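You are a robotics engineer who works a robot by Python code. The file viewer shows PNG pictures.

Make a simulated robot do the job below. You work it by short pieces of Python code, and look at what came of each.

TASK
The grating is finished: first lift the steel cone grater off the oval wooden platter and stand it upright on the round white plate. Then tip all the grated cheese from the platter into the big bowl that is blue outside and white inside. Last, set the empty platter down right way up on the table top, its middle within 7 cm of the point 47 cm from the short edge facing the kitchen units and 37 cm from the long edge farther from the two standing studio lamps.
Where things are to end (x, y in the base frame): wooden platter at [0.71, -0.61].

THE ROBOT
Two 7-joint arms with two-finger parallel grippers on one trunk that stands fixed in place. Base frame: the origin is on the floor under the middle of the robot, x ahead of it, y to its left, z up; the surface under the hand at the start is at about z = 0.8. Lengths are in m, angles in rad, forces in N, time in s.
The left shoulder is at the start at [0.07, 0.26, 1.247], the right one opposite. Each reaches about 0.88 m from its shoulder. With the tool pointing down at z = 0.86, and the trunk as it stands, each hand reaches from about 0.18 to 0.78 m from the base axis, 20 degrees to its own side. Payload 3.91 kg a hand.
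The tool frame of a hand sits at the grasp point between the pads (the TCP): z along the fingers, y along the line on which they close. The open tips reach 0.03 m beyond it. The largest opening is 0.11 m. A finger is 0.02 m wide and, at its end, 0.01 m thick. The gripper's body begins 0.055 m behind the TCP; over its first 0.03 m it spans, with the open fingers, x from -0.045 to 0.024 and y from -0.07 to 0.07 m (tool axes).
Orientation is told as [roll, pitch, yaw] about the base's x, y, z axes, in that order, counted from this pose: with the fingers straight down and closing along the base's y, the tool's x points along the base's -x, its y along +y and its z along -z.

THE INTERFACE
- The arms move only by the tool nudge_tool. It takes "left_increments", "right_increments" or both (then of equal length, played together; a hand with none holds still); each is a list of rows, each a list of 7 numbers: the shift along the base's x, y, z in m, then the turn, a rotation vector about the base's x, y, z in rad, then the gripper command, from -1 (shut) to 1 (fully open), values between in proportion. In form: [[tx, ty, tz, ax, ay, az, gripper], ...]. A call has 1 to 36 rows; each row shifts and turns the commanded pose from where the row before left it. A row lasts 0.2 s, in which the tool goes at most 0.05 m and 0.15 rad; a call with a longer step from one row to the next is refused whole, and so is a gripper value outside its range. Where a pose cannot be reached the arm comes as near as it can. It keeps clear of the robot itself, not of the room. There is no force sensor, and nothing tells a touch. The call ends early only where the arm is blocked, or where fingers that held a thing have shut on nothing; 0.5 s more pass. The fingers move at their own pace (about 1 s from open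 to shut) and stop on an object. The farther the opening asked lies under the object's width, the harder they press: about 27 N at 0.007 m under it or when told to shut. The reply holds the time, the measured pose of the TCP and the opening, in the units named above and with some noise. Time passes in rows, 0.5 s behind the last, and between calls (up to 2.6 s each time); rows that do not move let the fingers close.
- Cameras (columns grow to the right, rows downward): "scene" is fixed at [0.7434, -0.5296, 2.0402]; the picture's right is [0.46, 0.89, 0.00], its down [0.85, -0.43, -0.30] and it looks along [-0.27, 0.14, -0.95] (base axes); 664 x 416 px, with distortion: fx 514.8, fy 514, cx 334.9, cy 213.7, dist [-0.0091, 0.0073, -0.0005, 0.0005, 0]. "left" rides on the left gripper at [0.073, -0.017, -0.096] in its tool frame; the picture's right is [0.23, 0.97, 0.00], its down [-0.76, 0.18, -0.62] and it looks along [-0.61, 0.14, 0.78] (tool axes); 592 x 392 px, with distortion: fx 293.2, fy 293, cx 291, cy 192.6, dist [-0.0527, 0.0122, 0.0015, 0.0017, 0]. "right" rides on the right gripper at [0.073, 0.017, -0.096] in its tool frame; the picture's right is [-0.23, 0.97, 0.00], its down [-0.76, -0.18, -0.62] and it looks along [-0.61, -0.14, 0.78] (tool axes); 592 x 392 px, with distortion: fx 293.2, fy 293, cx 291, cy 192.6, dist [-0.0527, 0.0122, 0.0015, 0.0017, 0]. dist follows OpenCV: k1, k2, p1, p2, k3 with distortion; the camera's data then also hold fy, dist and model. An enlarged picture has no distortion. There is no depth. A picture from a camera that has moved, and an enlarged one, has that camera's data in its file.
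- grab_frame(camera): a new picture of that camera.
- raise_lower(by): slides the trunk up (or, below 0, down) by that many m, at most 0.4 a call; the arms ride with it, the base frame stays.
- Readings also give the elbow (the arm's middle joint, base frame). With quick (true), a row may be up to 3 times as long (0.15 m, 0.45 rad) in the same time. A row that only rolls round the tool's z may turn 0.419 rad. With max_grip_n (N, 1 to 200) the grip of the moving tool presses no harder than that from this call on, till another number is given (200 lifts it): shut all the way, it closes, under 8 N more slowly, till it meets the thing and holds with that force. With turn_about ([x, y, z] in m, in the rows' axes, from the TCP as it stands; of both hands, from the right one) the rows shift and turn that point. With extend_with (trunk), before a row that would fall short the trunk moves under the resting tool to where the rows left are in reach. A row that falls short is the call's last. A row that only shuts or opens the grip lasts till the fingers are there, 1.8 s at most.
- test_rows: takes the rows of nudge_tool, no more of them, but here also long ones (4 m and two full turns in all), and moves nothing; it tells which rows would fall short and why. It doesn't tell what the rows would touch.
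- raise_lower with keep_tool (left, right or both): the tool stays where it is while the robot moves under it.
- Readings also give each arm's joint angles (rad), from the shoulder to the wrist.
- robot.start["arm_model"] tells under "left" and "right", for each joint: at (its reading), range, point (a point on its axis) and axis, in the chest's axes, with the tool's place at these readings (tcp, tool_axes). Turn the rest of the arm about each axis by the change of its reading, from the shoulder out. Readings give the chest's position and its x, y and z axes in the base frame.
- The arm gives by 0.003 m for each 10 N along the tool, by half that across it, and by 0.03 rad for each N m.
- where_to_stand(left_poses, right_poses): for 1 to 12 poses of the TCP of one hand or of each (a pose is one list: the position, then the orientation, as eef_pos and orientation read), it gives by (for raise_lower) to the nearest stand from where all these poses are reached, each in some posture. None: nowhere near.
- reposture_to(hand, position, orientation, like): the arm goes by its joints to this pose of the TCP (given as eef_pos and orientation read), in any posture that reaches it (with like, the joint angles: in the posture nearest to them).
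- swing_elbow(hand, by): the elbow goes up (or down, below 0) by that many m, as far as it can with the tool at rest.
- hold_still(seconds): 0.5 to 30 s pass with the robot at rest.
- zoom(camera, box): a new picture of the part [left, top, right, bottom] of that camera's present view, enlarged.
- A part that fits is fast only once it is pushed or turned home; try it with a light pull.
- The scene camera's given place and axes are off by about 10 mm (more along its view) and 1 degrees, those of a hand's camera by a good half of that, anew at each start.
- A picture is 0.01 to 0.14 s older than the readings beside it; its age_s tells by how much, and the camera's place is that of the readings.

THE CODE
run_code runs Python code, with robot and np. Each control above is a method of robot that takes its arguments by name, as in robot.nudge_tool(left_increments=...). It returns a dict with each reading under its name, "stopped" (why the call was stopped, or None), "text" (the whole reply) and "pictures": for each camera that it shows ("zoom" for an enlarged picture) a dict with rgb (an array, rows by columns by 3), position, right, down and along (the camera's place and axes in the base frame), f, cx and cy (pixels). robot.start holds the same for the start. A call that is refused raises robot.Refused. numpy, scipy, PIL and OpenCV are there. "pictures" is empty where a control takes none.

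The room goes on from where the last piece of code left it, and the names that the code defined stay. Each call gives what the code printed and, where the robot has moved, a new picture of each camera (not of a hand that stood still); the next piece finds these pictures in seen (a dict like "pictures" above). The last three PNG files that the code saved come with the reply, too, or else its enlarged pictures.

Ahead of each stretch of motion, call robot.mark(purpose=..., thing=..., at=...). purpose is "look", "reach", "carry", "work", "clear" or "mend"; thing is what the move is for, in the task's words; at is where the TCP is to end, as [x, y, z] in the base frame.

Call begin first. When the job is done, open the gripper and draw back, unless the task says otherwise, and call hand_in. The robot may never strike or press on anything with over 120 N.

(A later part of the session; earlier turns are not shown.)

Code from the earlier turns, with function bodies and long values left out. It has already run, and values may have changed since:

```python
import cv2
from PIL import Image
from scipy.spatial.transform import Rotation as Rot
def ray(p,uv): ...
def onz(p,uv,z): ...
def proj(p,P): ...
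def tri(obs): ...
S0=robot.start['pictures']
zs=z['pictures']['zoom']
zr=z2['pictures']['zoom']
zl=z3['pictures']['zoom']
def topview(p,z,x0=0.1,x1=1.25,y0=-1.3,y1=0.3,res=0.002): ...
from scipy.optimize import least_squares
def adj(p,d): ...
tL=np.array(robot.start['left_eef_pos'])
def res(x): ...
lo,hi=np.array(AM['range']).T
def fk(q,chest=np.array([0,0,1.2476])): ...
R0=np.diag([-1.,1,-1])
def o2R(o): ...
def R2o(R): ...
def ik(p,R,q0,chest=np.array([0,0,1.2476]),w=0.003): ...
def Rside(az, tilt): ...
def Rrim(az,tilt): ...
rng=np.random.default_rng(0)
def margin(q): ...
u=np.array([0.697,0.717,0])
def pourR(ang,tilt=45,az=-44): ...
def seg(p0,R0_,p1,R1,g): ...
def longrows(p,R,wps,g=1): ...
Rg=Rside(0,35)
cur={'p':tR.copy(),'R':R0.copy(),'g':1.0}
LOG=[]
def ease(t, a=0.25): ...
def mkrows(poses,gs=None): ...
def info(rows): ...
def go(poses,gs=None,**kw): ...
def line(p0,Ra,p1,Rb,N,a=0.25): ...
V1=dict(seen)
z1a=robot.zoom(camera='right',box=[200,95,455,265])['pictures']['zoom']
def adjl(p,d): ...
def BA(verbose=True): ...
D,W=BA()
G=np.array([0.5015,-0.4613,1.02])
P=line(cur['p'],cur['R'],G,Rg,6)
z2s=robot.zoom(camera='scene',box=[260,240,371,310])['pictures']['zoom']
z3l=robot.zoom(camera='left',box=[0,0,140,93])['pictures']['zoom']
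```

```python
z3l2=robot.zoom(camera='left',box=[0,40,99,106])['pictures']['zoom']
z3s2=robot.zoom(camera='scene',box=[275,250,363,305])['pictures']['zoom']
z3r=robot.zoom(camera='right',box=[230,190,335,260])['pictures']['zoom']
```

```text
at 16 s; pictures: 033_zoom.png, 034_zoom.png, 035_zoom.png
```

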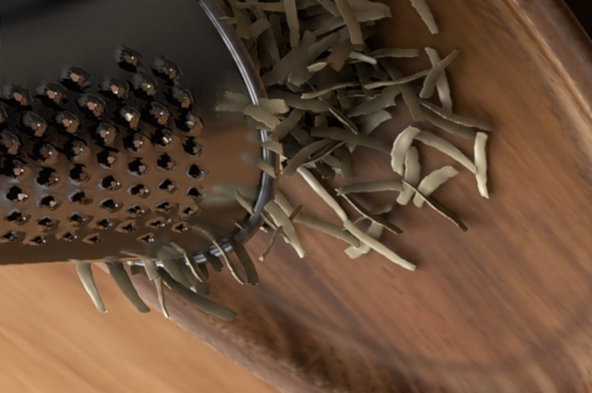

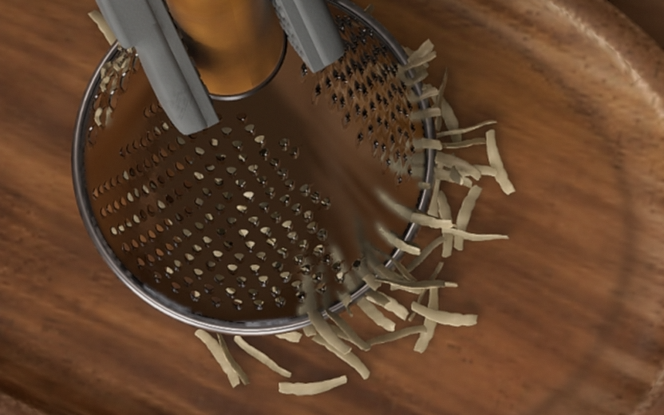

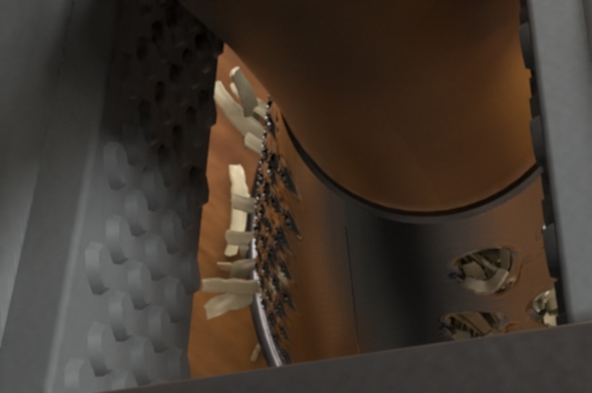

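```python
r=robot.hold_still(seconds=2)
z4l2=robot.zoom(camera='left',box=[0,40,99,106])['pictures']['zoom']
z4s2=robot.zoom(camera='scene',box=[275,250,363,305])['pictures']['zoom']
z4r=robot.zoom(camera='right',box=[230,190,335,260])['pictures']['zoom']
```

```text
at 18 s; pictures: scene, 037_zoom.png, 038_zoom.png, 039_zoom.png
```

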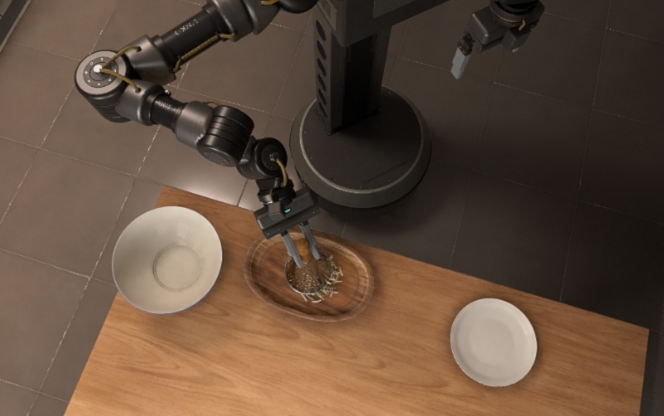

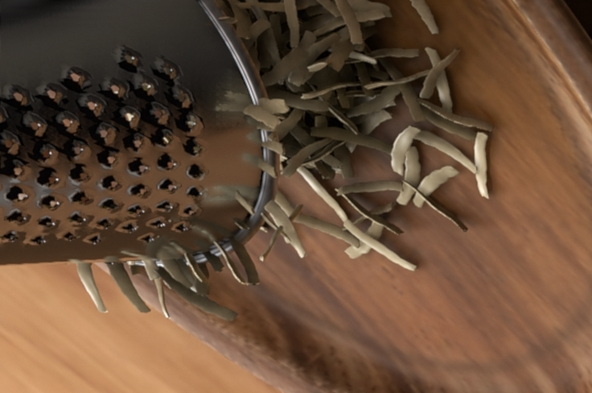

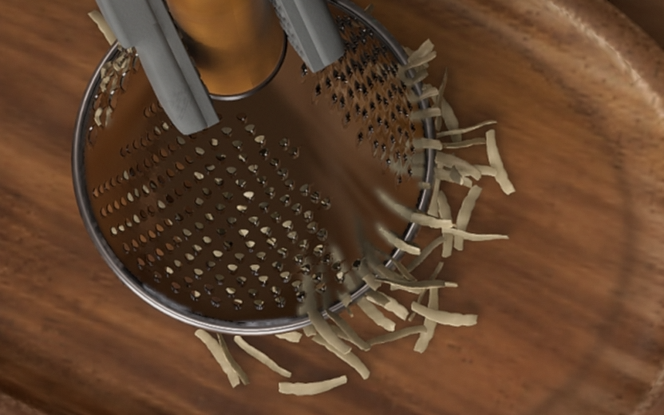

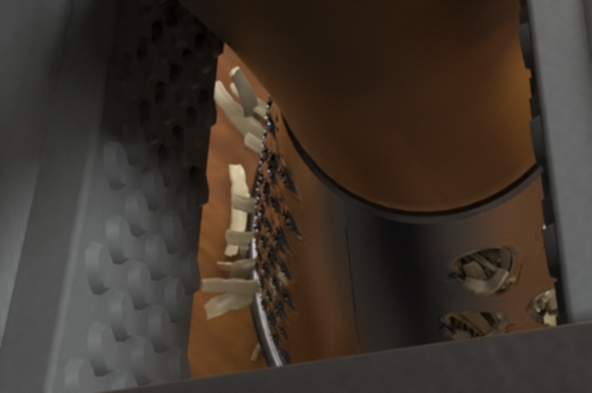

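```python
B=np.array([0.478,-0.485,1.058])
P=line(cur['p'],cur['R'],B,Rg,2)
T=B+0.03*u+[0,0,0.07]
P+=[(T,Rg),(B,Rg)]*3+[(B,Rg)]
print(info(mkrows(P)))
t=robot.test_rows(right_increments=mkrows(P))['text'];print(t)
robot.mark(purpose='work',thing='shake clinging grated cheese off the grater onto the platter',at=[float(v) for v in B])
r=go(P,quick=True)
z5s=robot.zoom(camera='scene',box=[240,225,384,325])['pictures']['zoom']
z5l=robot.zoom(camera='left',box=[0,0,140,93])['pictures']['zoom']
z5r=robot.zoom(camera='right',box=[230,190,335,260])['pictures']['zoom']
```

```text
(9, np.float64(0.0762), np.float64(0.0))
every row is in reach
stopped: None t 20.4 pos [0.4801, -0.4874, 1.0596] err [ 0.0021 -0.0024  0.0016] rerr [ 0.0006  0.0039 -0.0028] w 0.0255 
q [0.559, 1.672, -0.792, 2.274, -0.447, -0.557, -1.244] elbow [0.0796, -0.6376, 1.2725] chest [0.0003, 0.0003, 1.2479]
at 22 s; pictures: scene, right, 043_zoom.png, 044_zoom.png, 045_zoom.png
```

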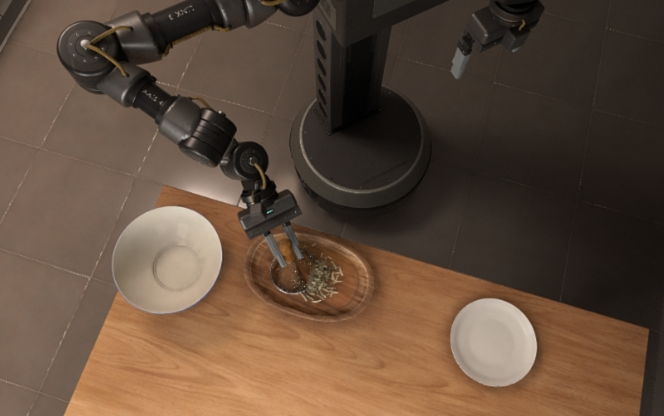

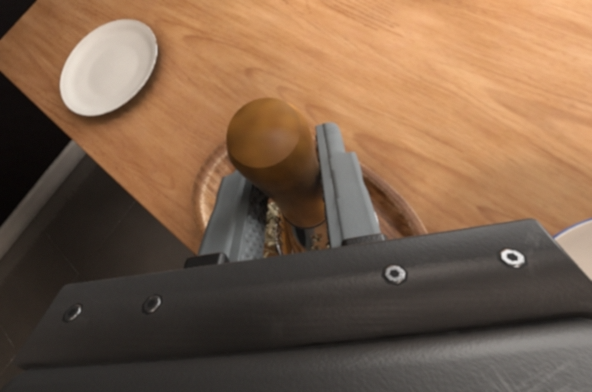

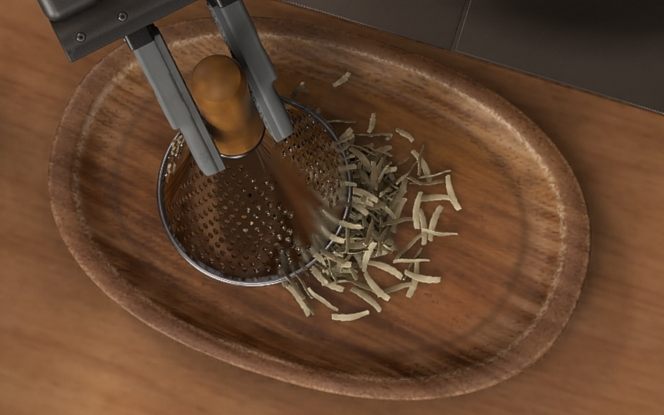

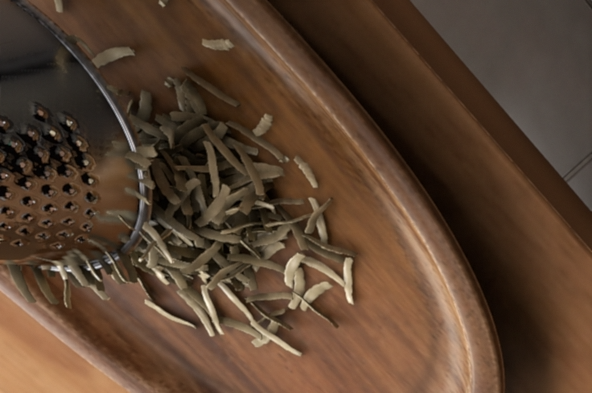

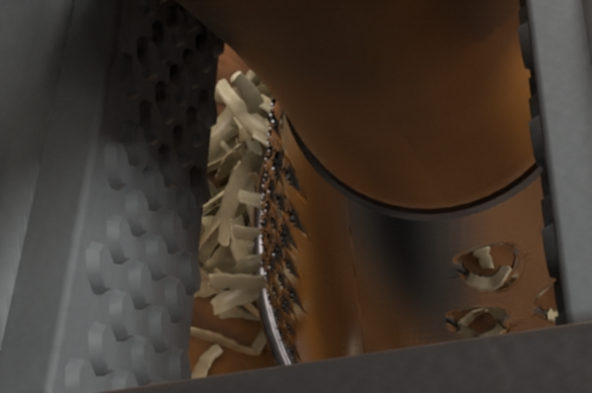

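```python
z5l2=robot.zoom(camera='left',box=[0,20,99,86])['pictures']['zoom']
z5s2=robot.zoom(camera='scene',box=[262,250,350,305])['pictures']['zoom']
```

```text
at 22 s; pictures: 047_zoom.png, 048_zoom.png
```

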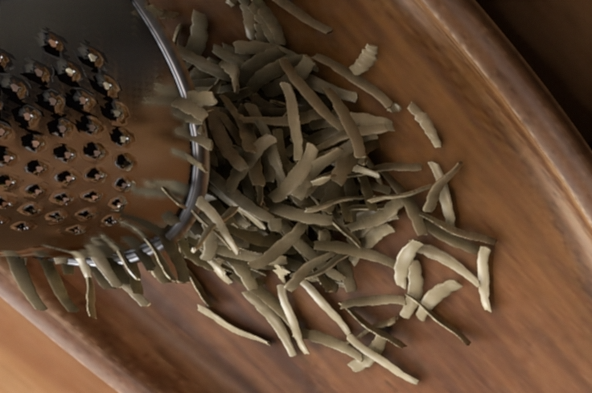

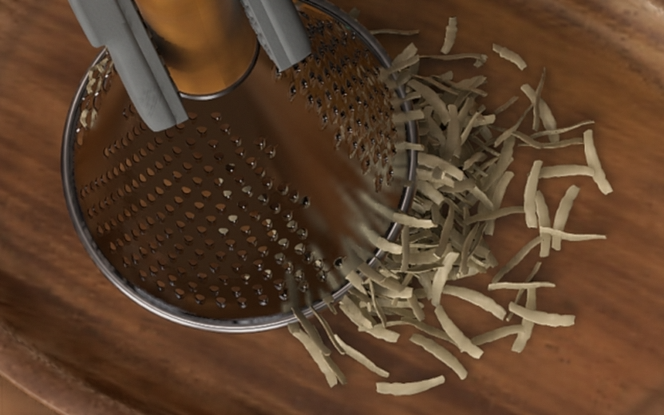

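```python
AML=robot.start['arm_model']['left']
def fkL(q,chest=np.array([0,0,1.2476])):
    R=np.eye(3);t=np.zeros(3);P=[]
    for i in range(7):
        a=np.array(AML['axis'][i]);a=a/np.linalg.norm(a);p=np.array(AML['point'][i])
        P.append(R@p+t+chest)
        Ri=Rot.from_rotvec(a*(q[i]-AML['at'][i])).as_matrix()
        t=R@(p-Ri@p)+t;R=R@Ri
    return R@np.array(AML['tcp'])+t+chest,R@np.array(AML['tool_axes']).T,np.array(P)
for dz in (0,-0.1,-0.2,-0.25,-0.3):
    ch=np.array([0,0,1.2476+dz])
    for tgt in ([0.52,-0.45,0.89],[0.52,-0.45,0.95]):
        best=None
        for k in range(6):
            def f(q):
                a,b,_=fkL(q,ch);return a+0.03*b[:,2]-tgt
            s=least_squares(f,rng.uniform(lo,hi),bounds=(lo,hi))
            if best is None or s.cost<best.cost: best=s
        a,b,P_=fkL(best.x,ch)
        print(dz,tgt,(a+0.03*b[:,2]).round(3),b[:,2].round(2),best.x.round(2),P_[3].round(2))
def warp(p,ref,size=(664,415)):
    xx,yy=np.meshgrid(np.arange(size[0]),np.arange(size[1]))
    mx=((xx-ref['cx'])/ref['f']*p['f']+p['cx']).astype(np.float32);my=((yy-ref['cy'])/ref['f']*p['f']+p['cy']).astype(np.float32)
    return cv2.remap(np.ascontiguousarray(p['rgb']),mx,my,cv2.INTER_CUBIC)
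im=np.hstack([warp(zs,z2s)[50:400,250:550],z2s['rgb'][50:400,250:550]])
Image.fromarray(cv2.resize(im,None,fx=2,fy=2,interpolation=cv2.INTER_CUBIC)).save('cmp.png')
```

```text
0 [0.52, -0.45, 0.89] [ 0.503 -0.401  0.904] [ 0.32 -0.91 -0.25] [ 0.9  -0.4  -1.57  0.85 -0.   -0.1   0.9 ] [0.33 0.08 1.04]
0 [0.52, -0.45, 0.95] [ 0.508 -0.412  0.958] [ 0.3  -0.93 -0.2 ] [ 0.99 -0.4  -1.57  0.91 -0.   -0.1   2.97] [0.35 0.08 1.06]
-0.1 [0.52, -0.45, 0.89] [ 0.511 -0.419  0.895] [ 0.28 -0.95 -0.16] [ 1.05 -0.4  -1.57  0.94 -0.   -0.1   2.78] [0.36 0.08 0.98]
-0.1 [0.52, -0.45, 0.95] [ 0.514 -0.426  0.953] [ 0.26 -0.96 -0.11] [ 1.16 -0.4  -1.57  0.99 -0.   -0.1  -0.79] [0.38 0.08 1.01]
-0.2 [0.52, -0.45, 0.89] [ 0.515 -0.43   0.892] [ 0.24 -0.97 -0.08] [ 1.23 -0.4  -1.57  1.01 -0.   -0.1   1.29] [0.39 0.08 0.94]
-0.2 [0.52, -0.45, 0.95] [ 0.516 -0.433  0.951] [ 0.22 -0.97 -0.05] [ 1.36 -0.4  -1.57  1.04 -0.   -0.1   1.  ] [0.4  0.08 0.98]
-0.25 [0.52, -0.45, 0.89] [ 0.516 -0.433  0.891] [ 0.22 -0.97 -0.05] [ 1.34 -0.4  -1.57  1.04 -0.   -0.1   1.24] [0.4  0.08 0.92]
-0.25 [0.52, -0.45, 0.95] [ 0.517 -0.435  0.95 ] [ 0.21 -0.98 -0.02] [ 1.46 -0.4  -1.57  1.05 -0.   -0.1   2.36] [0.4  0.08 0.96]
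-0.3 [0.52, -0.45, 0.89] [ 0.517 -0.435  0.89 ] [ 0.21 -0.98 -0.03] [ 1.44 -0.4  -1.57  1.05 -0.   -0.1   1.51] [0.4  0.08 0.9 ]
-0.3 [0.52, -0.45, 0.95] [ 0.517 -0.435  0.95 ] [ 0.21 -0.98  0.  ] [ 1.58 -0.4  -1.57  1.06 -0.   -0.1   0.82] [0.41 0.08 0.95]
at 22 s; pictures: cmp.png
```

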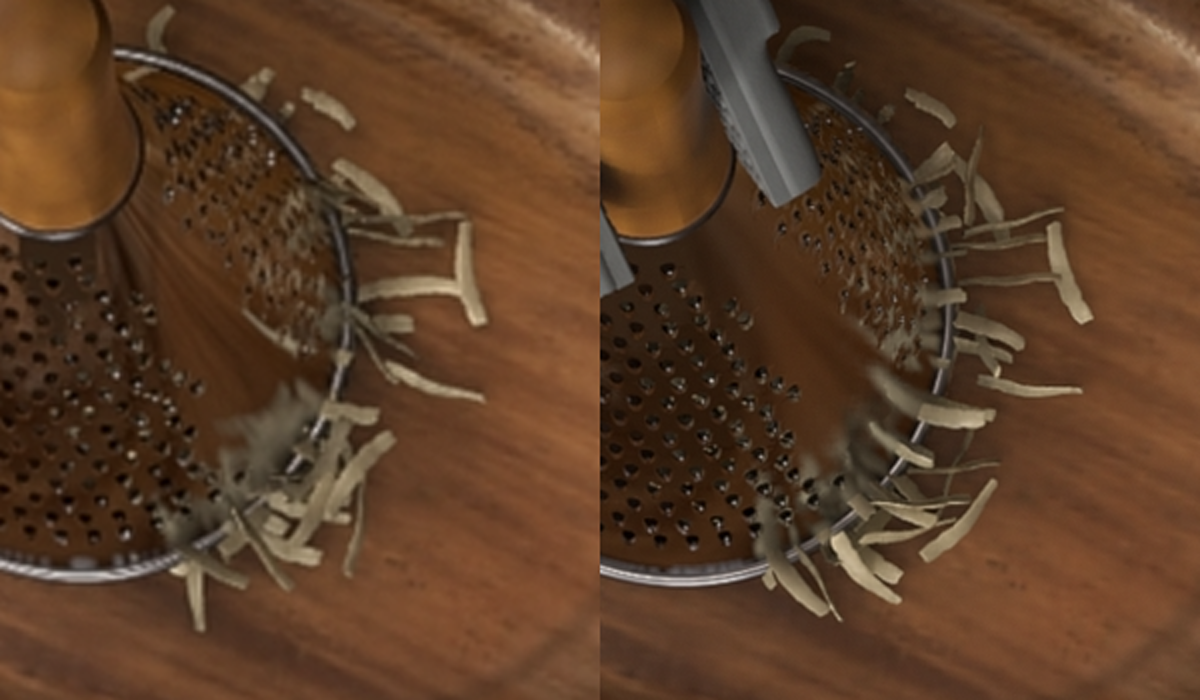

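```python
out_pts=[(0,zs,[(103,205),(112,152),(145,103),(195,74),(260,65),(330,77),(400,98),(460,123),(510,160),(545,210),(554,255),(543,310),(505,357),(455,380),(400,385),(330,375),(260,353),(190,322),(140,285),(112,245)]),
(1,zr,[(121,140),(133,88),(165,48),(225,30),(290,42),(350,74),(405,113),(448,165),(467,225),(455,277),(415,313),(365,322),(270,300),(215,270),(160,226),(130,180)]),
(1,z1a,[(38,160),(52,100),(90,50),(150,19),(290,22),(350,45),(420,85),(478,130),(560,250),(574,300),(50,225),(90,290),(150,352)]),
(2,zl,[(225,0),(290,70),(350,155),(387,230),(397,285),(380,335),(330,364),(270,361),(190,328),(110,275),(50,225)])]
def sres(x):
    cx,cy,h,th,a,b,e=x;r=[]
    for c,p,uv in out_pts:
        Q=onz(adjl(p,D[c]),uv,h)[:,:2]-[cx,cy]
        U=Q@[np.cos(th),np.sin(th)];V=Q@[np.sin(th),-np.cos(th)]
        k=(np.abs(U/a)**e+np.abs(V/b)**e)**(1/e)
        r+=list(np.hypot(U,V)*(1-1/k))
    return np.array(r)
s=least_squares(sres,[0.5,-0.46,0.84,0.8,0.16,0.1,2.3]);PL=s.x;print(PL,np.degrees(PL[3]),s.fun.std())
print('table edge',onz(adjl(S0['scene'],D[0]),[(162,186),(648,329),(65,415)],0.803))
print('table edge R',onz(adjl(S0['right'],D[1]),[(303,0),(582,217),(43,233)],0.803), onz(adjl(V1['right'],D[1]),[(7,41),(262,256)],0.803))
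def fitring(obs,x0):
    def f(C):
        r=[]
        for c,p,uvs in obs:
            pp=adjl(p,D[c]);Q=onz(pp,uvs,C[2]).reshape(-1,3)
            r+=list(np.linalg.norm(Q[:,:2]-C[:2],axis=1)-0.0541)
        return r
    s=least_squares(f,x0);return s.x,s.fun.std()
print(fitring([(0,z5s2,[(61,160),(240,332),(110,282),(85,72),(417,155),(350,290),(370,38)]),(2,z5l,[(40,12),(100,72),(140,150),(151,205),(135,252)])],[0.48,-0.487,0.87]))
print(fitring([(0,z4s2,[(71,155),(255,335),(120,280),(100,62),(438,165),(365,300),(385,32)]),(2,z3l,[(0,50),(70,84),(140,145),(190,225),(201,285),(183,330)])],[0.5,-0.46,0.89]))
```

```text
[ 0.5029 -0.4606  0.8374  0.777   0.1595  0.1018  2.2326] 44.517969154107035 0.0018531276629185328
table edge [[ 0.1148 -0.689   0.803 ]
 [ 0.9902  0.1916  0.803 ]
 [ 0.5266 -1.0893  0.803 ]]
table edge R [[ 0.3485 -0.4466  0.803 ]
 [ 0.9858  0.1898  0.803 ]
 [ 0.7223 -1.2847  0.803 ]] [[ 0.9886  0.1863  0.803 ]
 [ 0.4308 -0.3676  0.803 ]]
(array([ 0.4848, -0.4904,  0.8667]), np.float64(0.000526653401255611))
(array([ 0.5056, -0.4612,  0.891 ]), np.float64(0.0006634994741028352))
at 22 s; pictures: none, as the robot has not moved
```

```python
def ikL(p,R,q0,chest,w=0.003):
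    def f(q):
        a,b,_=fkL(q,chest)
        return np.concatenate([a-p,0.3*Rot.from_matrix(b@R.T).as_rotvec(),w*(q-q0)])
    s=least_squares(f,np.clip(q0,lo+1e-3,hi-1e-3),bounds=(lo,hi))
    return s.x,np.linalg.norm(s.fun[:6])
qL=np.array(robot.start['left_joint angles'])
for az in (-70,):
  RL=Rrim(az,10)
  print('rot',np.linalg.norm(Rot.from_matrix(RL@R0.T).as_rotvec()),np.linalg.norm(Rot.from_matrix(RL@np.diag([-1,-1,1])@R0.T).as_rotvec()))
  for dz in (0,0.12):
    for y in (-0.345,-0.36,-0.37,-0.38,-0.39):
        p=np.array([0.535,y,0.915+dz])
        q,e=ikL(p,RL,np.array([1.1,-0.3,-1.57,1.0,0,0,0.]),np.array([0,0,1.2476]))
        print(dz,y,q.round(2),round(e,4),robot.test_rows(left_increments=longrows(tL,R0,[(p-0.06*RL[:,2],RL),(p,RL)]))['text'])
```

```text
rot 2.874757290801893 1.4320936626980687
0 -0.345 [ 1.01 -0.37 -1.82  0.77  0.21  0.02 -0.35] 0.0 left hand would fall short: row 1, 2 (row 1: the arm would meet the robot's body; short by 0.353 m and 2.217 rad; the last pose is in reach with the trunk moved by -0.05 m; with extend_with the robot looks for a place from which the rows are in reach)
0 -0.36 [ 0.92 -0.4  -1.58  0.72  0.07  0.06 -0.59] 0.0036 left hand would fall short: row 1, 2 (row 1: the arm would meet the robot's body; short by 0.362 m and 2.234 rad; the last pose is in reach with the trunk moved by -0.1 m; with extend_with the robot looks for a place from which the rows are in reach)
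0 -0.37 [ 0.92 -0.4  -1.57  0.74  0.06  0.04 -0.61] 0.0121 left hand would fall short: row 1, 2 (row 1: the arm would meet the robot's body; short by 0.368 m and 2.234 rad; the last pose is in reach with the trunk moved by -0.1 m; with extend_with the robot looks for a place from which the rows are in reach)
0 -0.38 [ 0.92 -0.4  -1.57  0.75  0.06  0.03 -0.61] 0.0207 left hand would fall short: row 1, 2 (row 1: the arm would meet the robot's body; short by 0.375 m and 2.251 rad; the last pose is in reach with the trunk moved by -0.15 m; with extend_with the robot looks for a place from which the rows are in reach)
0 -0.39 [ 0.92 -0.4  -1.57  0.77  0.06  0.01 -0.61] 0.0294 left hand would fall short: row 1, 2 (row 1: the arm would meet the robot's body; short by 0.382 m and 2.269 rad; the last pose is in reach with the trunk moved by -0.15 m; with extend_with the robot looks for a place from which the rows are in reach)
0.12 -0.345 [ 1.23 -0.27 -1.71  1.13  0.06 -0.22 -0.25] 0.0 left hand would fall short: row 1, 2 (row 1: the arm would meet the robot's body; short by 0.283 m and 2.182 rad; another posture of the arm reaches the last pose; with extend_with the robot looks for a place from which the rows are in reach)
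0.12 -0.36 [ 1.23 -0.32 -1.71  1.06  0.06 -0.2  -0.24] 0.0 left hand would fall short: row 1, 2 (row 1: the arm would meet the robot's body; short by 0.293 m and 2.199 rad; another posture of the arm reaches the last pose; with extend_with the robot looks for a place from which the rows are in reach)
0.12 -0.37 [ 1.23 -0.35 -1.71  1.01  0.05 -0.18 -0.24] 0.0 left hand would fall short: row 1, 2 (row 1: the arm would meet the robot's body; short by 0.3 m and 2.217 rad; another posture of the arm reaches the last pose; with extend_with the robot looks for a place from which the rows are in reach)
0.12 -0.38 [ 1.23 -0.39 -1.71  0.96  0.05 -0.16 -0.23] 0.0 left hand would fall short: row 1, 2 (row 1: the arm would meet the robot's body; short by 0.307 m and 2.217 rad; another posture of the arm reaches the last pose; with extend_with the robot looks for a place from which the rows are in reach)
0.12 -0.39 [ 1.16 -0.4  -1.58  0.94 -0.02 -0.15 -0.38] 0.0045 left hand would fall short: row 1, 2 (row 1: the arm would meet the robot's body; short by 0.314 m and 2.234 rad; the last pose is in reach with the trunk moved by -0.05 m; with extend_with the robot looks for a place from which the rows are in reach)
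at 22 s; pictures: scene
```

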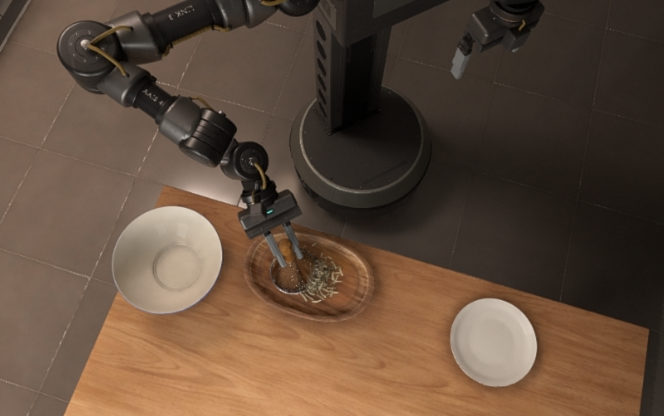

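```python
qR=np.array(r['right_joint angles'])
for dz in (-0.12,-0.15,-0.2):
    ch=np.array([0,0,1.2476+dz]);print('dz',dz);q=qR
    for p,R in [([0.478,-0.485,1.058],Rg),([0.47,-0.405,1.10],Rg),([0.47,-0.405,1.10],Rside(-25,35)),([0.47,-0.405,1.10],Rside(-55,35)),([0.836,-0.154,1.06],Rg)]:
        q,e=ik(np.array(p),R,q,ch);print(q.round(2),round(e,4),fk(q,ch)[2][3].round(2),round(margin(q),2))
    for p in ([0.54,-0.38,0.915],[0.54,-0.39,0.915],[0.54,-0.38,0.875],[0.54,-0.39,0.875]):
        q,e=ikL(np.array(p),Rrim(-72,10),np.array([1.1,-0.3,-1.57,1.0,0,0,0.]),ch);print('  L',p,q.round(2),round(e,4))
```

```text
dz -0.12
[ 0.22  1.97 -0.23  2.31 -0.57 -0.34 -0.91] 0.0001 [ 0.07 -0.61  1.27] 0.2
[-0.01  2.28  0.02  2.46 -0.51 -0.41 -0.53] 0.0001 [ 0.1  -0.55  1.38] 0.05
[-0.31  2.57  0.38  2.51 -1.04 -0.49  0.38] 0.0036 [ 0.19 -0.46  1.43] 0.0
[-0.5   2.57  0.66  2.37 -1.47 -0.17  0.81] 0.0454 [ 0.25 -0.45  1.4 ] 0.0
[-1.15  2.57  1.13  1.53 -0.61 -0.38 -0.75] 0.1173 [ 0.38 -0.44  1.25] 0.0
  L [0.54, -0.38, 0.915] [ 1.23 -0.39 -1.71  0.92  0.04 -0.09 -0.23] 0.0
  L [0.54, -0.39, 0.915] [ 1.17 -0.4  -1.58  0.9  -0.04 -0.09 -0.37] 0.006
  L [0.54, -0.38, 0.875] [ 1.09 -0.4  -1.58  0.84 -0.   -0.03 -0.45] 0.0035
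  L [0.54, -0.39, 0.875] [ 1.08 -0.4  -1.57  0.85 -0.01 -0.04 -0.46] 0.0126
dz -0.15
[ 0.22  2.07 -0.21  2.29 -0.54 -0.27 -0.85] 0.0001 [ 0.06 -0.6   1.27] 0.22
[ 0.06  2.34  0.02  2.43 -0.5  -0.31 -0.5 ] 0.0 [ 0.08 -0.53  1.36] 0.08
[-0.22  2.57  0.39  2.49 -1.03 -0.39  0.32] 0.0002 [ 0.17 -0.46  1.41] 0.0
[-0.43  2.57  0.66  2.35 -1.47 -0.11  0.74] 0.0444 [ 0.23 -0.45  1.39] 0.0
[-1.15  2.57  1.2   1.51 -0.67 -0.37 -0.78] 0.1143 [ 0.38 -0.44  1.22] 0.0
  L [0.54, -0.38, 0.915] [ 1.29 -0.38 -1.68  0.98 -0.   -0.13 -0.2 ] 0.0
  L [0.54, -0.39, 0.915] [ 1.24 -0.4  -1.58  0.94 -0.06 -0.12 -0.3 ] 0.0023
  L [0.54, -0.38, 0.875] [ 1.22 -0.4  -1.73  0.89  0.06 -0.07 -0.24] 0.0
  L [0.54, -0.39, 0.875] [ 1.15 -0.4  -1.58  0.89 -0.03 -0.08 -0.4 ] 0.0075
dz -0.2
[ 0.24  2.19 -0.17  2.25 -0.52 -0.13 -0.78] 0.0001 [ 0.05 -0.57  1.26] 0.27
[ 0.15  2.42  0.04  2.36 -0.51 -0.13 -0.47] 0.0 [ 0.06 -0.51  1.33] 0.14
[-0.09  2.57  0.41  2.41 -1.02 -0.21  0.21] 0.0001 [ 0.13 -0.46  1.37] 0.0
[-0.32  2.57  0.67  2.28 -1.47 -0.03  0.61] 0.0454 [ 0.19 -0.45  1.35] 0.0
[-1.15  2.57  1.32  1.47 -0.75 -0.36 -0.82] 0.1135 [ 0.38 -0.44  1.18] 0.0
  L [0.54, -0.38, 0.915] [ 1.38 -0.36 -1.62  1.05 -0.08 -0.18 -0.14] 0.0
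  L [0.54, -0.39, 0.915] [ 1.38 -0.4  -1.62  0.99 -0.08 -0.16 -0.14] 0.0
  L [0.54, -0.38, 0.875] [ 1.31 -0.37 -1.67  0.99 -0.02 -0.14 -0.19] 0.0
  L [0.54, -0.39, 0.875] [ 1.26 -0.4  -1.58  0.95 -0.06 -0.13 -0.28] 0.0013
at 22 s; pictures: none, as the robot has not moved
```

```python
Lp=np.array([0.54,-0.385,0.915]);RL=Rrim(-72,10)
robot.mark(purpose='reach',thing='grated cheese stuck in the grater',at=[float(v) for v in Lp])
r=robot.raise_lower(by=-0.17,keep_tool='right');print(r['text'])
curL={'p':np.array(r['left_eef_pos']),'R':o2R(r['left_orientation']),'g':1.0}
```

```text
time_s: 25.1
left_eef_pos: [0.3858, -0.0298, 1.1123]
left_orientation: [-0.001, -0.001, 0.0]
left_grip_width: 0.1101
left_joint angles: [2.602, -0.045, -1.885, 1.724, -0.972, 0.956, -2.805]
left_elbow: [0.2707, 0.2131, 1.3953]
right_eef_pos: [0.4806, -0.4896, 1.0591]
right_orientation: [0.003, 0.963, -3.14]
right_grip_width: 0.0251
right_joint angles: [1.194, 1.457, -0.468, 2.257, -1.459, -0.236, -0.859]
right_elbow: [0.1326, -0.6348, 1.0834]
trunk travel left (down, up): [-0.587, 0.353]
chest position: [-0.0001, -0.0002, 1.0778]
chest axes: [[1.0, 0.0, -0.0001], [0.0, 1.0, 0.0004], [0.0001, -0.0004, 1.0]]
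at 25 s; pictures: scene, left
```

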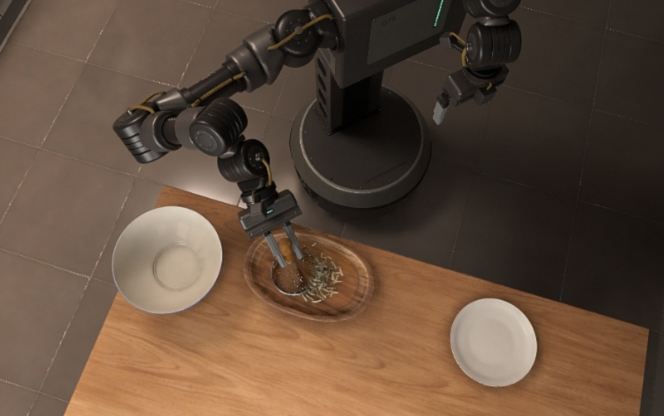

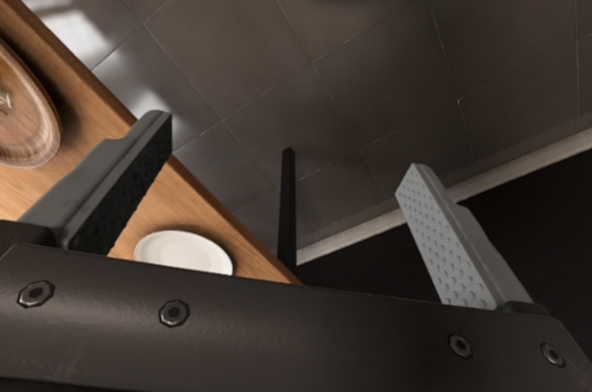

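```python
ch=np.array(r['chest position']);qL=np.array(r['left_joint angles'])
def mkrowsL(poses,gs=None):
    p,R=curL['p'],curL['R'];rows=[]
    for i,(p1,R1) in enumerate(poses):
        g=curL['g'] if gs is None else (gs if np.isscalar(gs) else gs[i])
        rows.append([float(v) for v in seg(np.array(p),R,p1,R1,g)]);p,R=np.array(p1),R1
    return rows
def go2(PR=None,PLs=None,gR=None,gL=None,test=False,**kw):
    a={}
    if PR: a['right_increments']=mkrows(PR,gR)
    if PLs: a['left_increments']=mkrowsL(PLs,gL)
    if test:
        t=robot.test_rows(**a)['text'];print([info(v) for v in a.values()],t);return t
    r=robot.nudge_tool(**a,**kw);LOG.append(r)
    print('stopped:',r['stopped'],'t',r['time_s'],'chest',r['chest position'])
    for h,c,P in (('right',cur,PR),('left',curL,PLs)):
        if not P: continue
        g=a[h+'_increments'][-1][6]
        if r['stopped'] is None: c.update(p=np.array(P[-1][0],float),R=P[-1][1],g=g)
        else: c.update(p=np.array(r[h+'_eef_pos']),R=o2R(r[h+'_orientation']),g=g)
        print(h,r[h+'_eef_pos'],'err',np.array(r[h+'_eef_pos'])-P[-1][0],'rerr',Rot.from_matrix(o2R(r[h+'_orientation'])@P[-1][1].T).as_rotvec(),'w',r[h+'_grip_width'],'q',r[h+'_joint angles'],'elbow',r[h+'_elbow'])
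    return r
Ls=Lp-0.07*RL[:,2]+0.005*RL[:,0]
qS,e=ikL(Ls,RL,np.array([1.4,-0.2,-1.7,1.3,0,-0.2,-0.2]),ch);print(qS,e)
N=24
PLs=[]
for s_ in ease(np.arange(1,N+1)/N,0.12):
    a,b,_=fkL(qL+(qS-qL)*s_,ch)
    PLs.append((a,Rot.from_matrix(b).as_matrix()))
PLs[-1]=(Ls,RL)
for a,b in PLs[::3]: print(a,b[:,2])
Rp=np.array([0.469,-0.402,1.104])
PR=[]
for s_ in ease(np.arange(1,N+1)/N,0.3):
    p=cur['p']+(Rp-cur['p'])*s_;p[2]=cur['p'][2]+(Rp[2]-cur['p'][2])*(1-(1-s_)**2);PR.append((p,Rg))
go2(PR,PLs,None,list(np.linspace(1,-0.3,N)),test=True)
```

```text
[ 1.3689 -0.1684 -1.6772  1.3628 -0.0174 -0.2988 -0.1359] 8.780811950285654e-06
[ 0.3875 -0.0328  1.1091] [-0.0009 -0.0116 -0.9999]
[ 0.4072 -0.0786  1.0759] [-0.0237 -0.1624 -0.9864]
[ 0.4236 -0.138   1.0402] [-0.0634 -0.3684 -0.9275]
[ 0.4353 -0.1951  1.0133] [-0.0938 -0.5712 -0.8154]
[ 0.4476 -0.2452  0.9943] [-0.0891 -0.7479 -0.6578]
[ 0.4651 -0.2843  0.9791] [-0.0291 -0.878  -0.4778]
[ 0.4893 -0.3091  0.9613] [ 0.0935 -0.9464 -0.309 ]
[ 0.5167 -0.318   0.9354] [ 0.2594 -0.9464 -0.1922]
[(24, np.float64(0.0065), np.float64(0.0)), (24, np.float64(0.0248), np.float64(0.2066))] every row is in reach
at 25 s; pictures: scene
```

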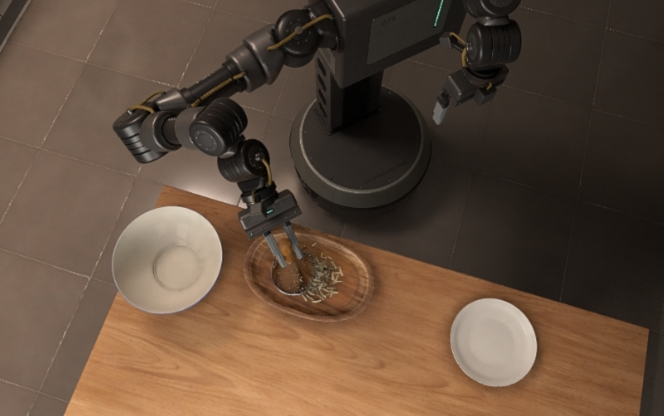

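```python
ss=ease(np.arange(1,N+1)/N,0.12)
c1=Ls-0.14*RL[:,2]+[0,0,0.02]
PLs=[((1-s_)**2*curL['p']+2*s_*(1-s_)*c1+s_**2*Ls,b) for s_,(a,b) in zip(ss,PLs)]
gl=list(np.linspace(1,-0.3,N))
t=go2(PR,PLs,None,gl,test=True)
if t.startswith('every'):
    r=go2(PR,PLs,None,gl,quick=True)
```

```text
[(24, np.float64(0.0065), np.float64(0.0)), (24, np.float64(0.021), np.float64(0.2066))] every row is in reach
stopped: None t 30.6 chest [-0.0, -0.0002, 1.0773]
right [0.4714, -0.407, 1.1053] err [ 0.0024 -0.005   0.0013] rerr [-0.0017 -0.0031 -0.0009] w 0.0249 q [2.571, 1.251, -1.845, 2.414, -1.401, -0.171, -0.426] elbow [0.1554, -0.6093, 1.1983]
left [0.5234, -0.3183, 0.9251] err [-0.0001 -0.0004 -0.0021] rerr [-0.0013  0.0017  0.0034] w 0.038 q [1.065, -0.202, -1.227, 1.349, -0.312, -0.353, -0.553] elbow [0.3943, 0.1538, 0.9103]
at 31 s; pictures: scene, right, left
```

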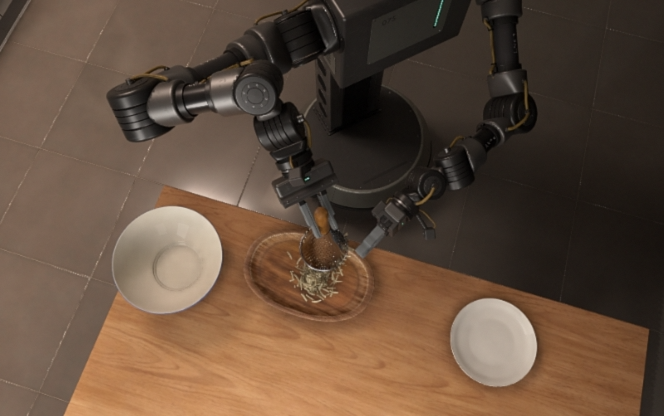

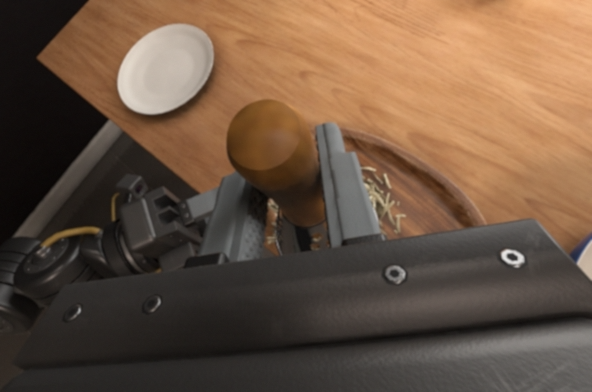

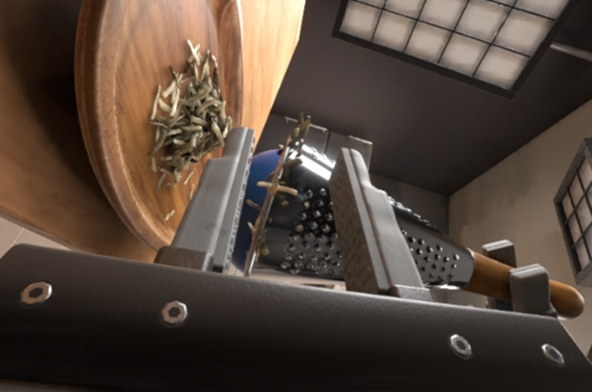

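```python
V6=dict(seen);r6=r
z6l=robot.zoom(camera='left',box=[150,100,420,280])['pictures']['zoom']
z6s=robot.zoom(camera='scene',box=[275,225,395,300])['pictures']['zoom']
z6p=robot.zoom(camera='left',box=[0,0,390,260])['pictures']['zoom']
```

```text
at 31 s; pictures: 067_zoom.png, 068_zoom.png, 069_zoom.png
```

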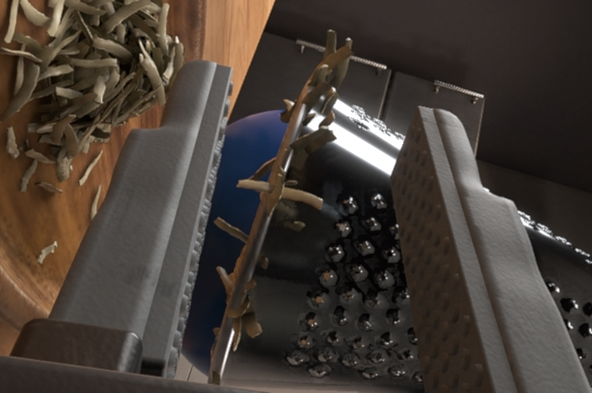

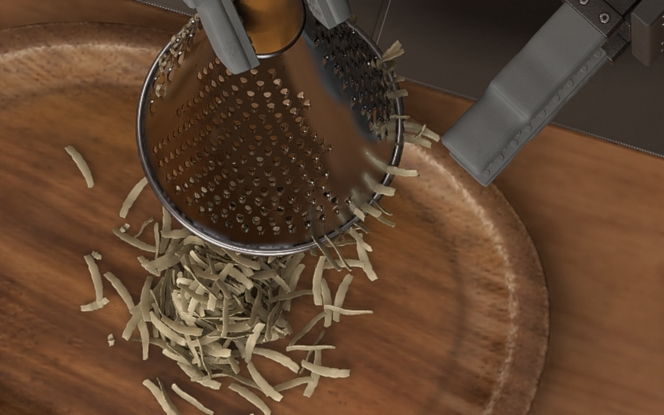

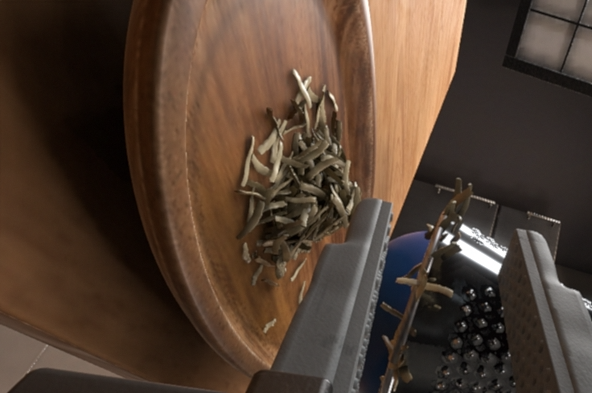

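```python
pL=np.array(r6['left_eef_pos']);RLm=o2R(r6['left_orientation']);w=r6['left_grip_width']
ps=adjl(z6s,D[0]);pl=adjl(z6l,D[2])
tips=np.array([pL+RLm@[sx,sy,0.03] for sy in (w/2,w/2+0.006,-w/2) for sx in(-0.01,0.01)])
print(proj(ps,tips));print(proj(pl,tips))
C,sd=fitring([(0,z6s,[(136,125),(270,256),(175,215),(160,50),(404,110),(360,218),(375,45)]),(2,z6l,[(215,378),(240,290),(270,200),(300,115)])],[0.476,-0.408,0.914]);print(C,sd)
C2,sd=fitring([(0,z6s,[(136,125),(270,256),(175,215),(160,50),(404,110),(360,218),(375,45)])],[0.476,-0.408,0.914]);print(C2,sd)
Q=onz(ps,[(136,125),(270,256),(175,215),(160,50),(404,110),(360,218),(375,45)],0.915)
s=least_squares(lambda c:np.linalg.norm(Q[:,:2]-c[:2],axis=1)-c[2],[0.47,-0.4,0.054]);print(s.x);Cc=np.array([*s.x[:2],0.915])
for uv in [(400,45),(405,78),(407,92),(410,117),(440,138),(430,147),(417,173),(395,191),(380,215),(395,223),(372,250),(352,272),(340,270)]:
    v=onz(ps,uv,0.917)-Cc;print(uv,round(np.degrees(np.arctan2(v[1],v[0]))),round(np.hypot(*v[:2]),4))
im=cv2.resize(z6l['rgb'],None,fx=2,fy=2,interpolation=cv2.INTER_CUBIC)
th=np.radians(np.arange(-20,140,10))
for zz,col in((0.914,(0,255,0)),):
    for a in proj(pl,np.stack([Cc[0]+0.054*np.cos(th),Cc[1]+0.054*np.sin(th),np.full(len(th),zz)],1)): cv2.circle(im,tuple((2*a).astype(int)),3,col,-1)
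for a in proj(pl,tips): cv2.circle(im,tuple((2*a).astype(int)),3,(255,0,0),-1)
Image.fromarray(im).save('ov.png')
```

```text
[[444.3527 142.2639]
 [481.0246 176.2564]
 [443.2653 140.5136]
 [480.1243 174.6767]
 [450.9869 152.9427]
 [486.5168 185.8928]]
[[385.0915 179.8025]
 [411.9452 108.4574]
 [408.8926 184.3634]
 [437.6401 113.831 ]
 [228.121  149.7225]
 [241.8794  72.8919]]
[ 0.4748 -0.406   0.9121] 0.0041330866670371644
[ 0.4815 -0.4091  0.926 ] 0.0004411666186331512
[ 0.479  -0.4079  0.0546]
(400, 45) 93 0.0625
(405, 78) 80 0.0583
(407, 92) 75 0.0574
(410, 117) 64 0.0572
(440, 138) 56 0.0697
(430, 147) 53 0.0661
(417, 173) 42 0.0636
(395, 191) 32 0.0585
(380, 215) 21 0.0593
(395, 223) 22 0.066
(372, 250) 10 0.0675
(352, 272) 0 0.0706
(340, 270) -3 0.0677
at 31 s; pictures: ov.png
```

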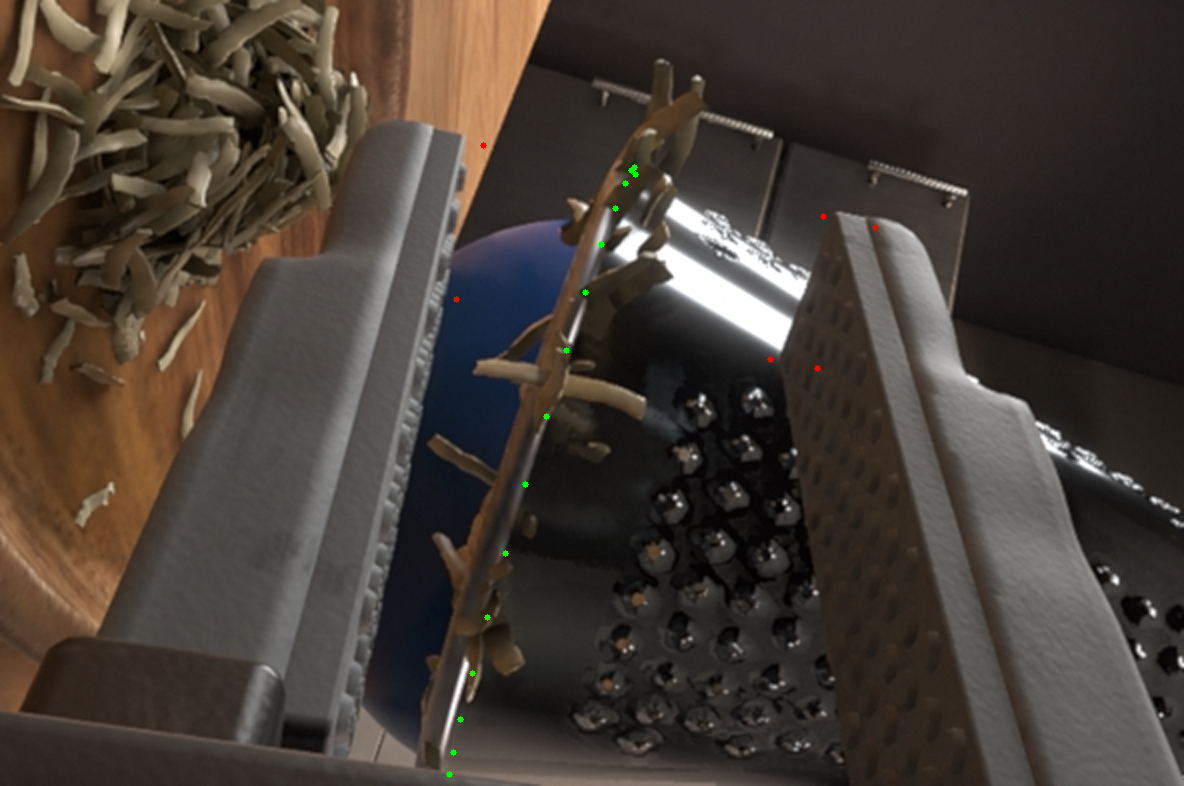

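```python
RL=Rrim(-72,8);e_=RL[:,0];d_=np.array([e_[1],-e_[0],0])
Lp=np.array([0.5428,-0.385,0.9145])
PLs=line(curL['p'],curL['R'],Lp,RL,6,0.35)
t=go2(None,PLs,test=True)
if t.startswith('every'):
    robot.mark(purpose='reach',thing='grated cheese stuck in the grater',at=[float(v) for v in Lp])
    r=go2(None,PLs)
    z7l=robot.zoom(camera='left',box=[150,100,420,280])['pictures']['zoom']
    z7s=robot.zoom(camera='scene',box=[290,228,378,283])['pictures']['zoom']
```

```text
[(6, np.float64(0.0182), np.float64(0.0089))] every row is in reach
stopped: None t 32.6 chest [0.0004, 0.0001, 1.0775]
left [0.5433, -0.3856, 0.9129] err [ 0.0005 -0.0006 -0.0016] rerr [0.0037 0.0022 0.0004] w 0.038 q [1.168, -0.398, -1.382, 0.953, -0.152, -0.133, -0.489] elbow [0.3819, 0.0868, 0.9491]
at 33 s; pictures: scene, left, 072_zoom.png, 073_zoom.png
```

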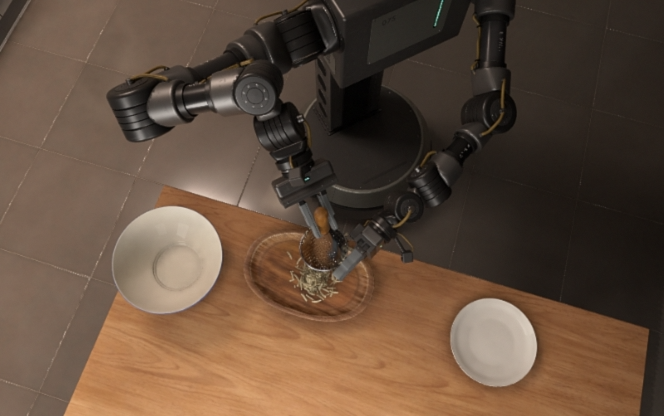

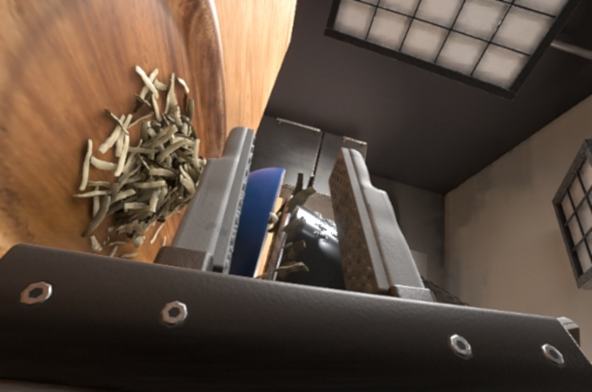

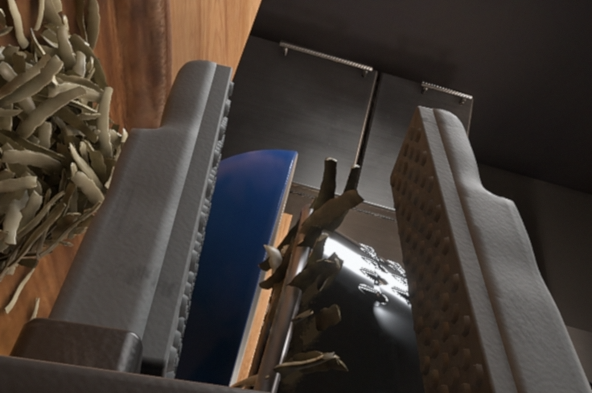

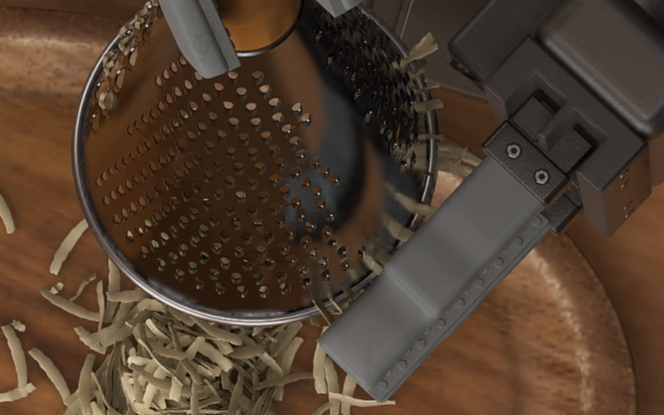

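```python
L1=Lp+0.016*e_+[0,0.001,0]
robot.mark(purpose='work',thing='pluck stuck grated cheese from the grater',at=[float(v) for v in L1])
R1=cur['p']+[-0.004,-0.018,0]
Lc=Lp-0.0005*e_+[0,0,0.001]
PLs=[(Lc,RL),(Lc,RL)]+line(Lc,RL,L1,RL,5,0.35)
PR=[(cur['p'],Rg)]*2+[(cur['p']+(R1-cur['p'])*s_,Rg) for s_ in (0.03,0.15,0.45,0.8,1.0)]
r=go2(PR,PLs,None,[-0.3]+[-1]*6)
z8l=robot.zoom(camera='left',box=[150,100,420,280])['pictures']['zoom']
z8s=robot.zoom(camera='scene',box=[275,225,395,300])['pictures']['zoom']
```

```text
stopped: None t 34.9 chest [0.0005, 0.0, 1.0772]
right [0.4671, -0.4227, 1.1042] err [ 0.0021 -0.0027  0.0002] rerr [-0.0017 -0.0031 -0.0029] w 0.0249 q [2.576, 1.307, -1.833, 2.391, -1.412, -0.154, -0.501] elbow [0.1464, -0.6187, 1.1807]
left [0.5597, -0.3815, 0.914] err [ 0.0017 -0.0024 -0.0005] rerr [ 0.0001 -0.0031  0.0014] w 0.0 q [1.18, -0.394, -1.375, 0.911, -0.155, -0.087, -0.494] elbow [0.3823, 0.0851, 0.956]
at 36 s; pictures: scene, right, left, 076_zoom.png, 077_zoom.png
```

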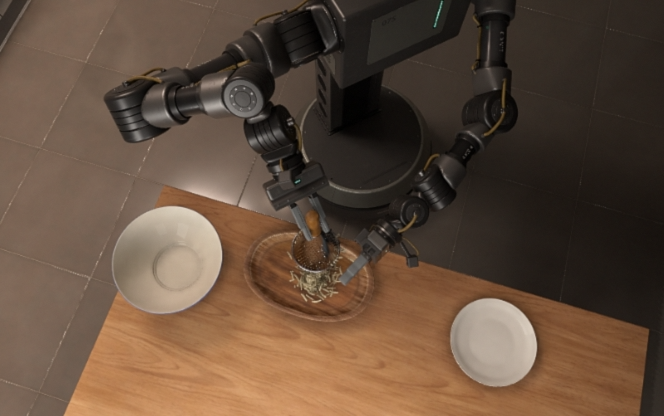

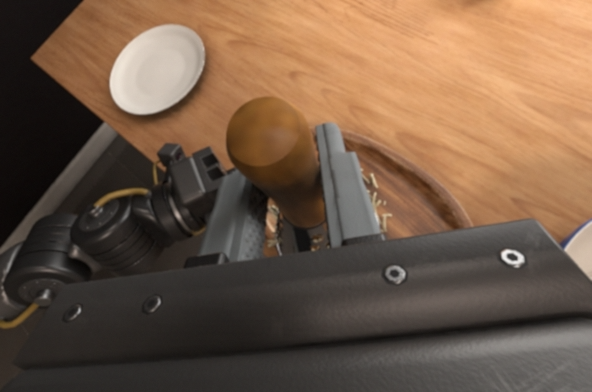

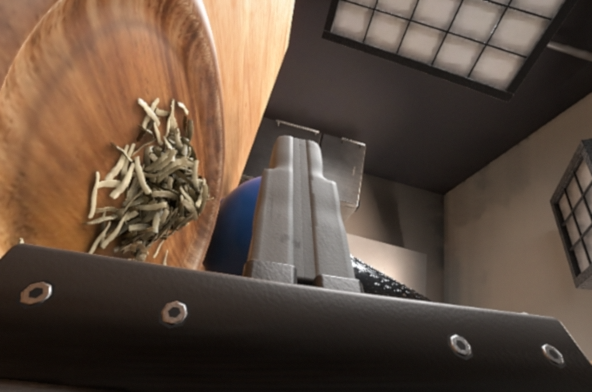

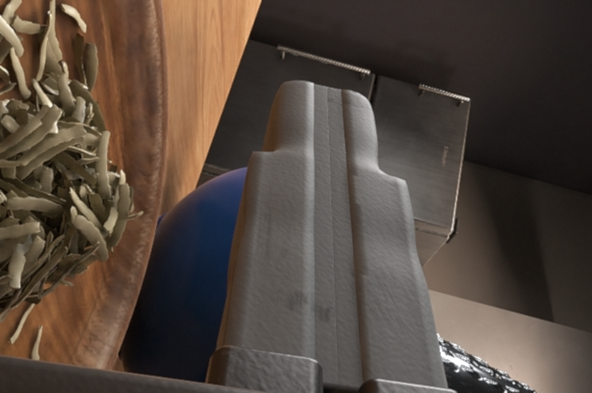

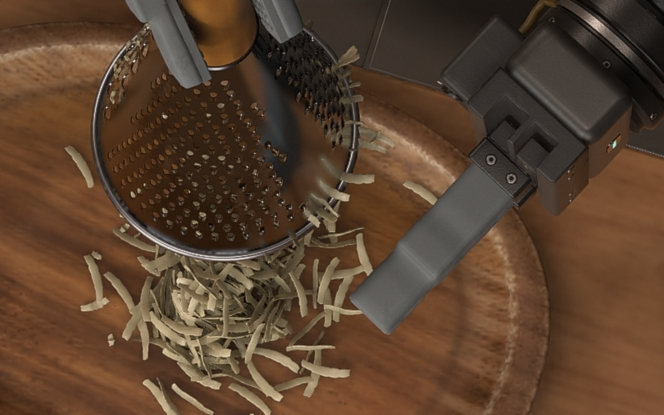

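```python
off_t=Rg.T@np.array([0.0076,-0.001,-0.194])  # ring centre in the right tool frame
def gpose(c,az):
    R=Rside(az,35);return (np.array(c)-R@off_t,R)
pL=np.array(r['left_eef_pos']);RLm=o2R(r['left_orientation'])
c0=pL+0.012*d_-0.062*e_;print(c0)
for az in (-15,-32,-45,-66):
    wp=[gpose(c0,az*k/4) for k in range(1,5)]+[gpose(c0+[0,0,0.025],az)]
    print(az,robot.test_rows(right_increments=longrows(cur['p'],cur['R'],wp,-1))['text'])
c1=pL+0.083*d_+[0,0,0.012];print(c1)
for az in (40,70,85,100):
    wp=[gpose(c0+0.06*d_,0)]+[gpose(c1,az*k/6) for k in range(1,7)]
    print(az,robot.test_rows(right_increments=longrows(cur['p'],cur['R'],wp,-1))['text'])
```

```text
[ 0.5044 -0.4121  0.914 ]
-15 every row is in reach
-32 every row is in reach
-45 every row is in reach
-66 right hand would fall short: row 5 (row 5: joint 3, 5 at its end (1 is at the shoulder); short by 0.017 m and 0.035 rad; the last pose is in reach with the trunk moved by -0.35 m; with extend_with the robot looks for a place from which the rows are in reach)
[ 0.5853 -0.4604  0.926 ]
40 every row is in reach
70 every row is in reach
85 right hand would fall short: row 7 (row 7: joint 3 at its end (1 is at the shoulder); short by 0.001 m and 0.087 rad; another posture of the arm reaches the last pose; with extend_with the robot looks for a place from which the rows are in reach)
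100 right hand would fall short: row 6, 7 (row 6: joint 3 at its end (1 is at the shoulder); short by 0.002 m and 0.052 rad; another posture of the arm reaches the last pose; with extend_with the robot looks for a place from which the rows are in reach)
at 36 s; pictures: scene
```

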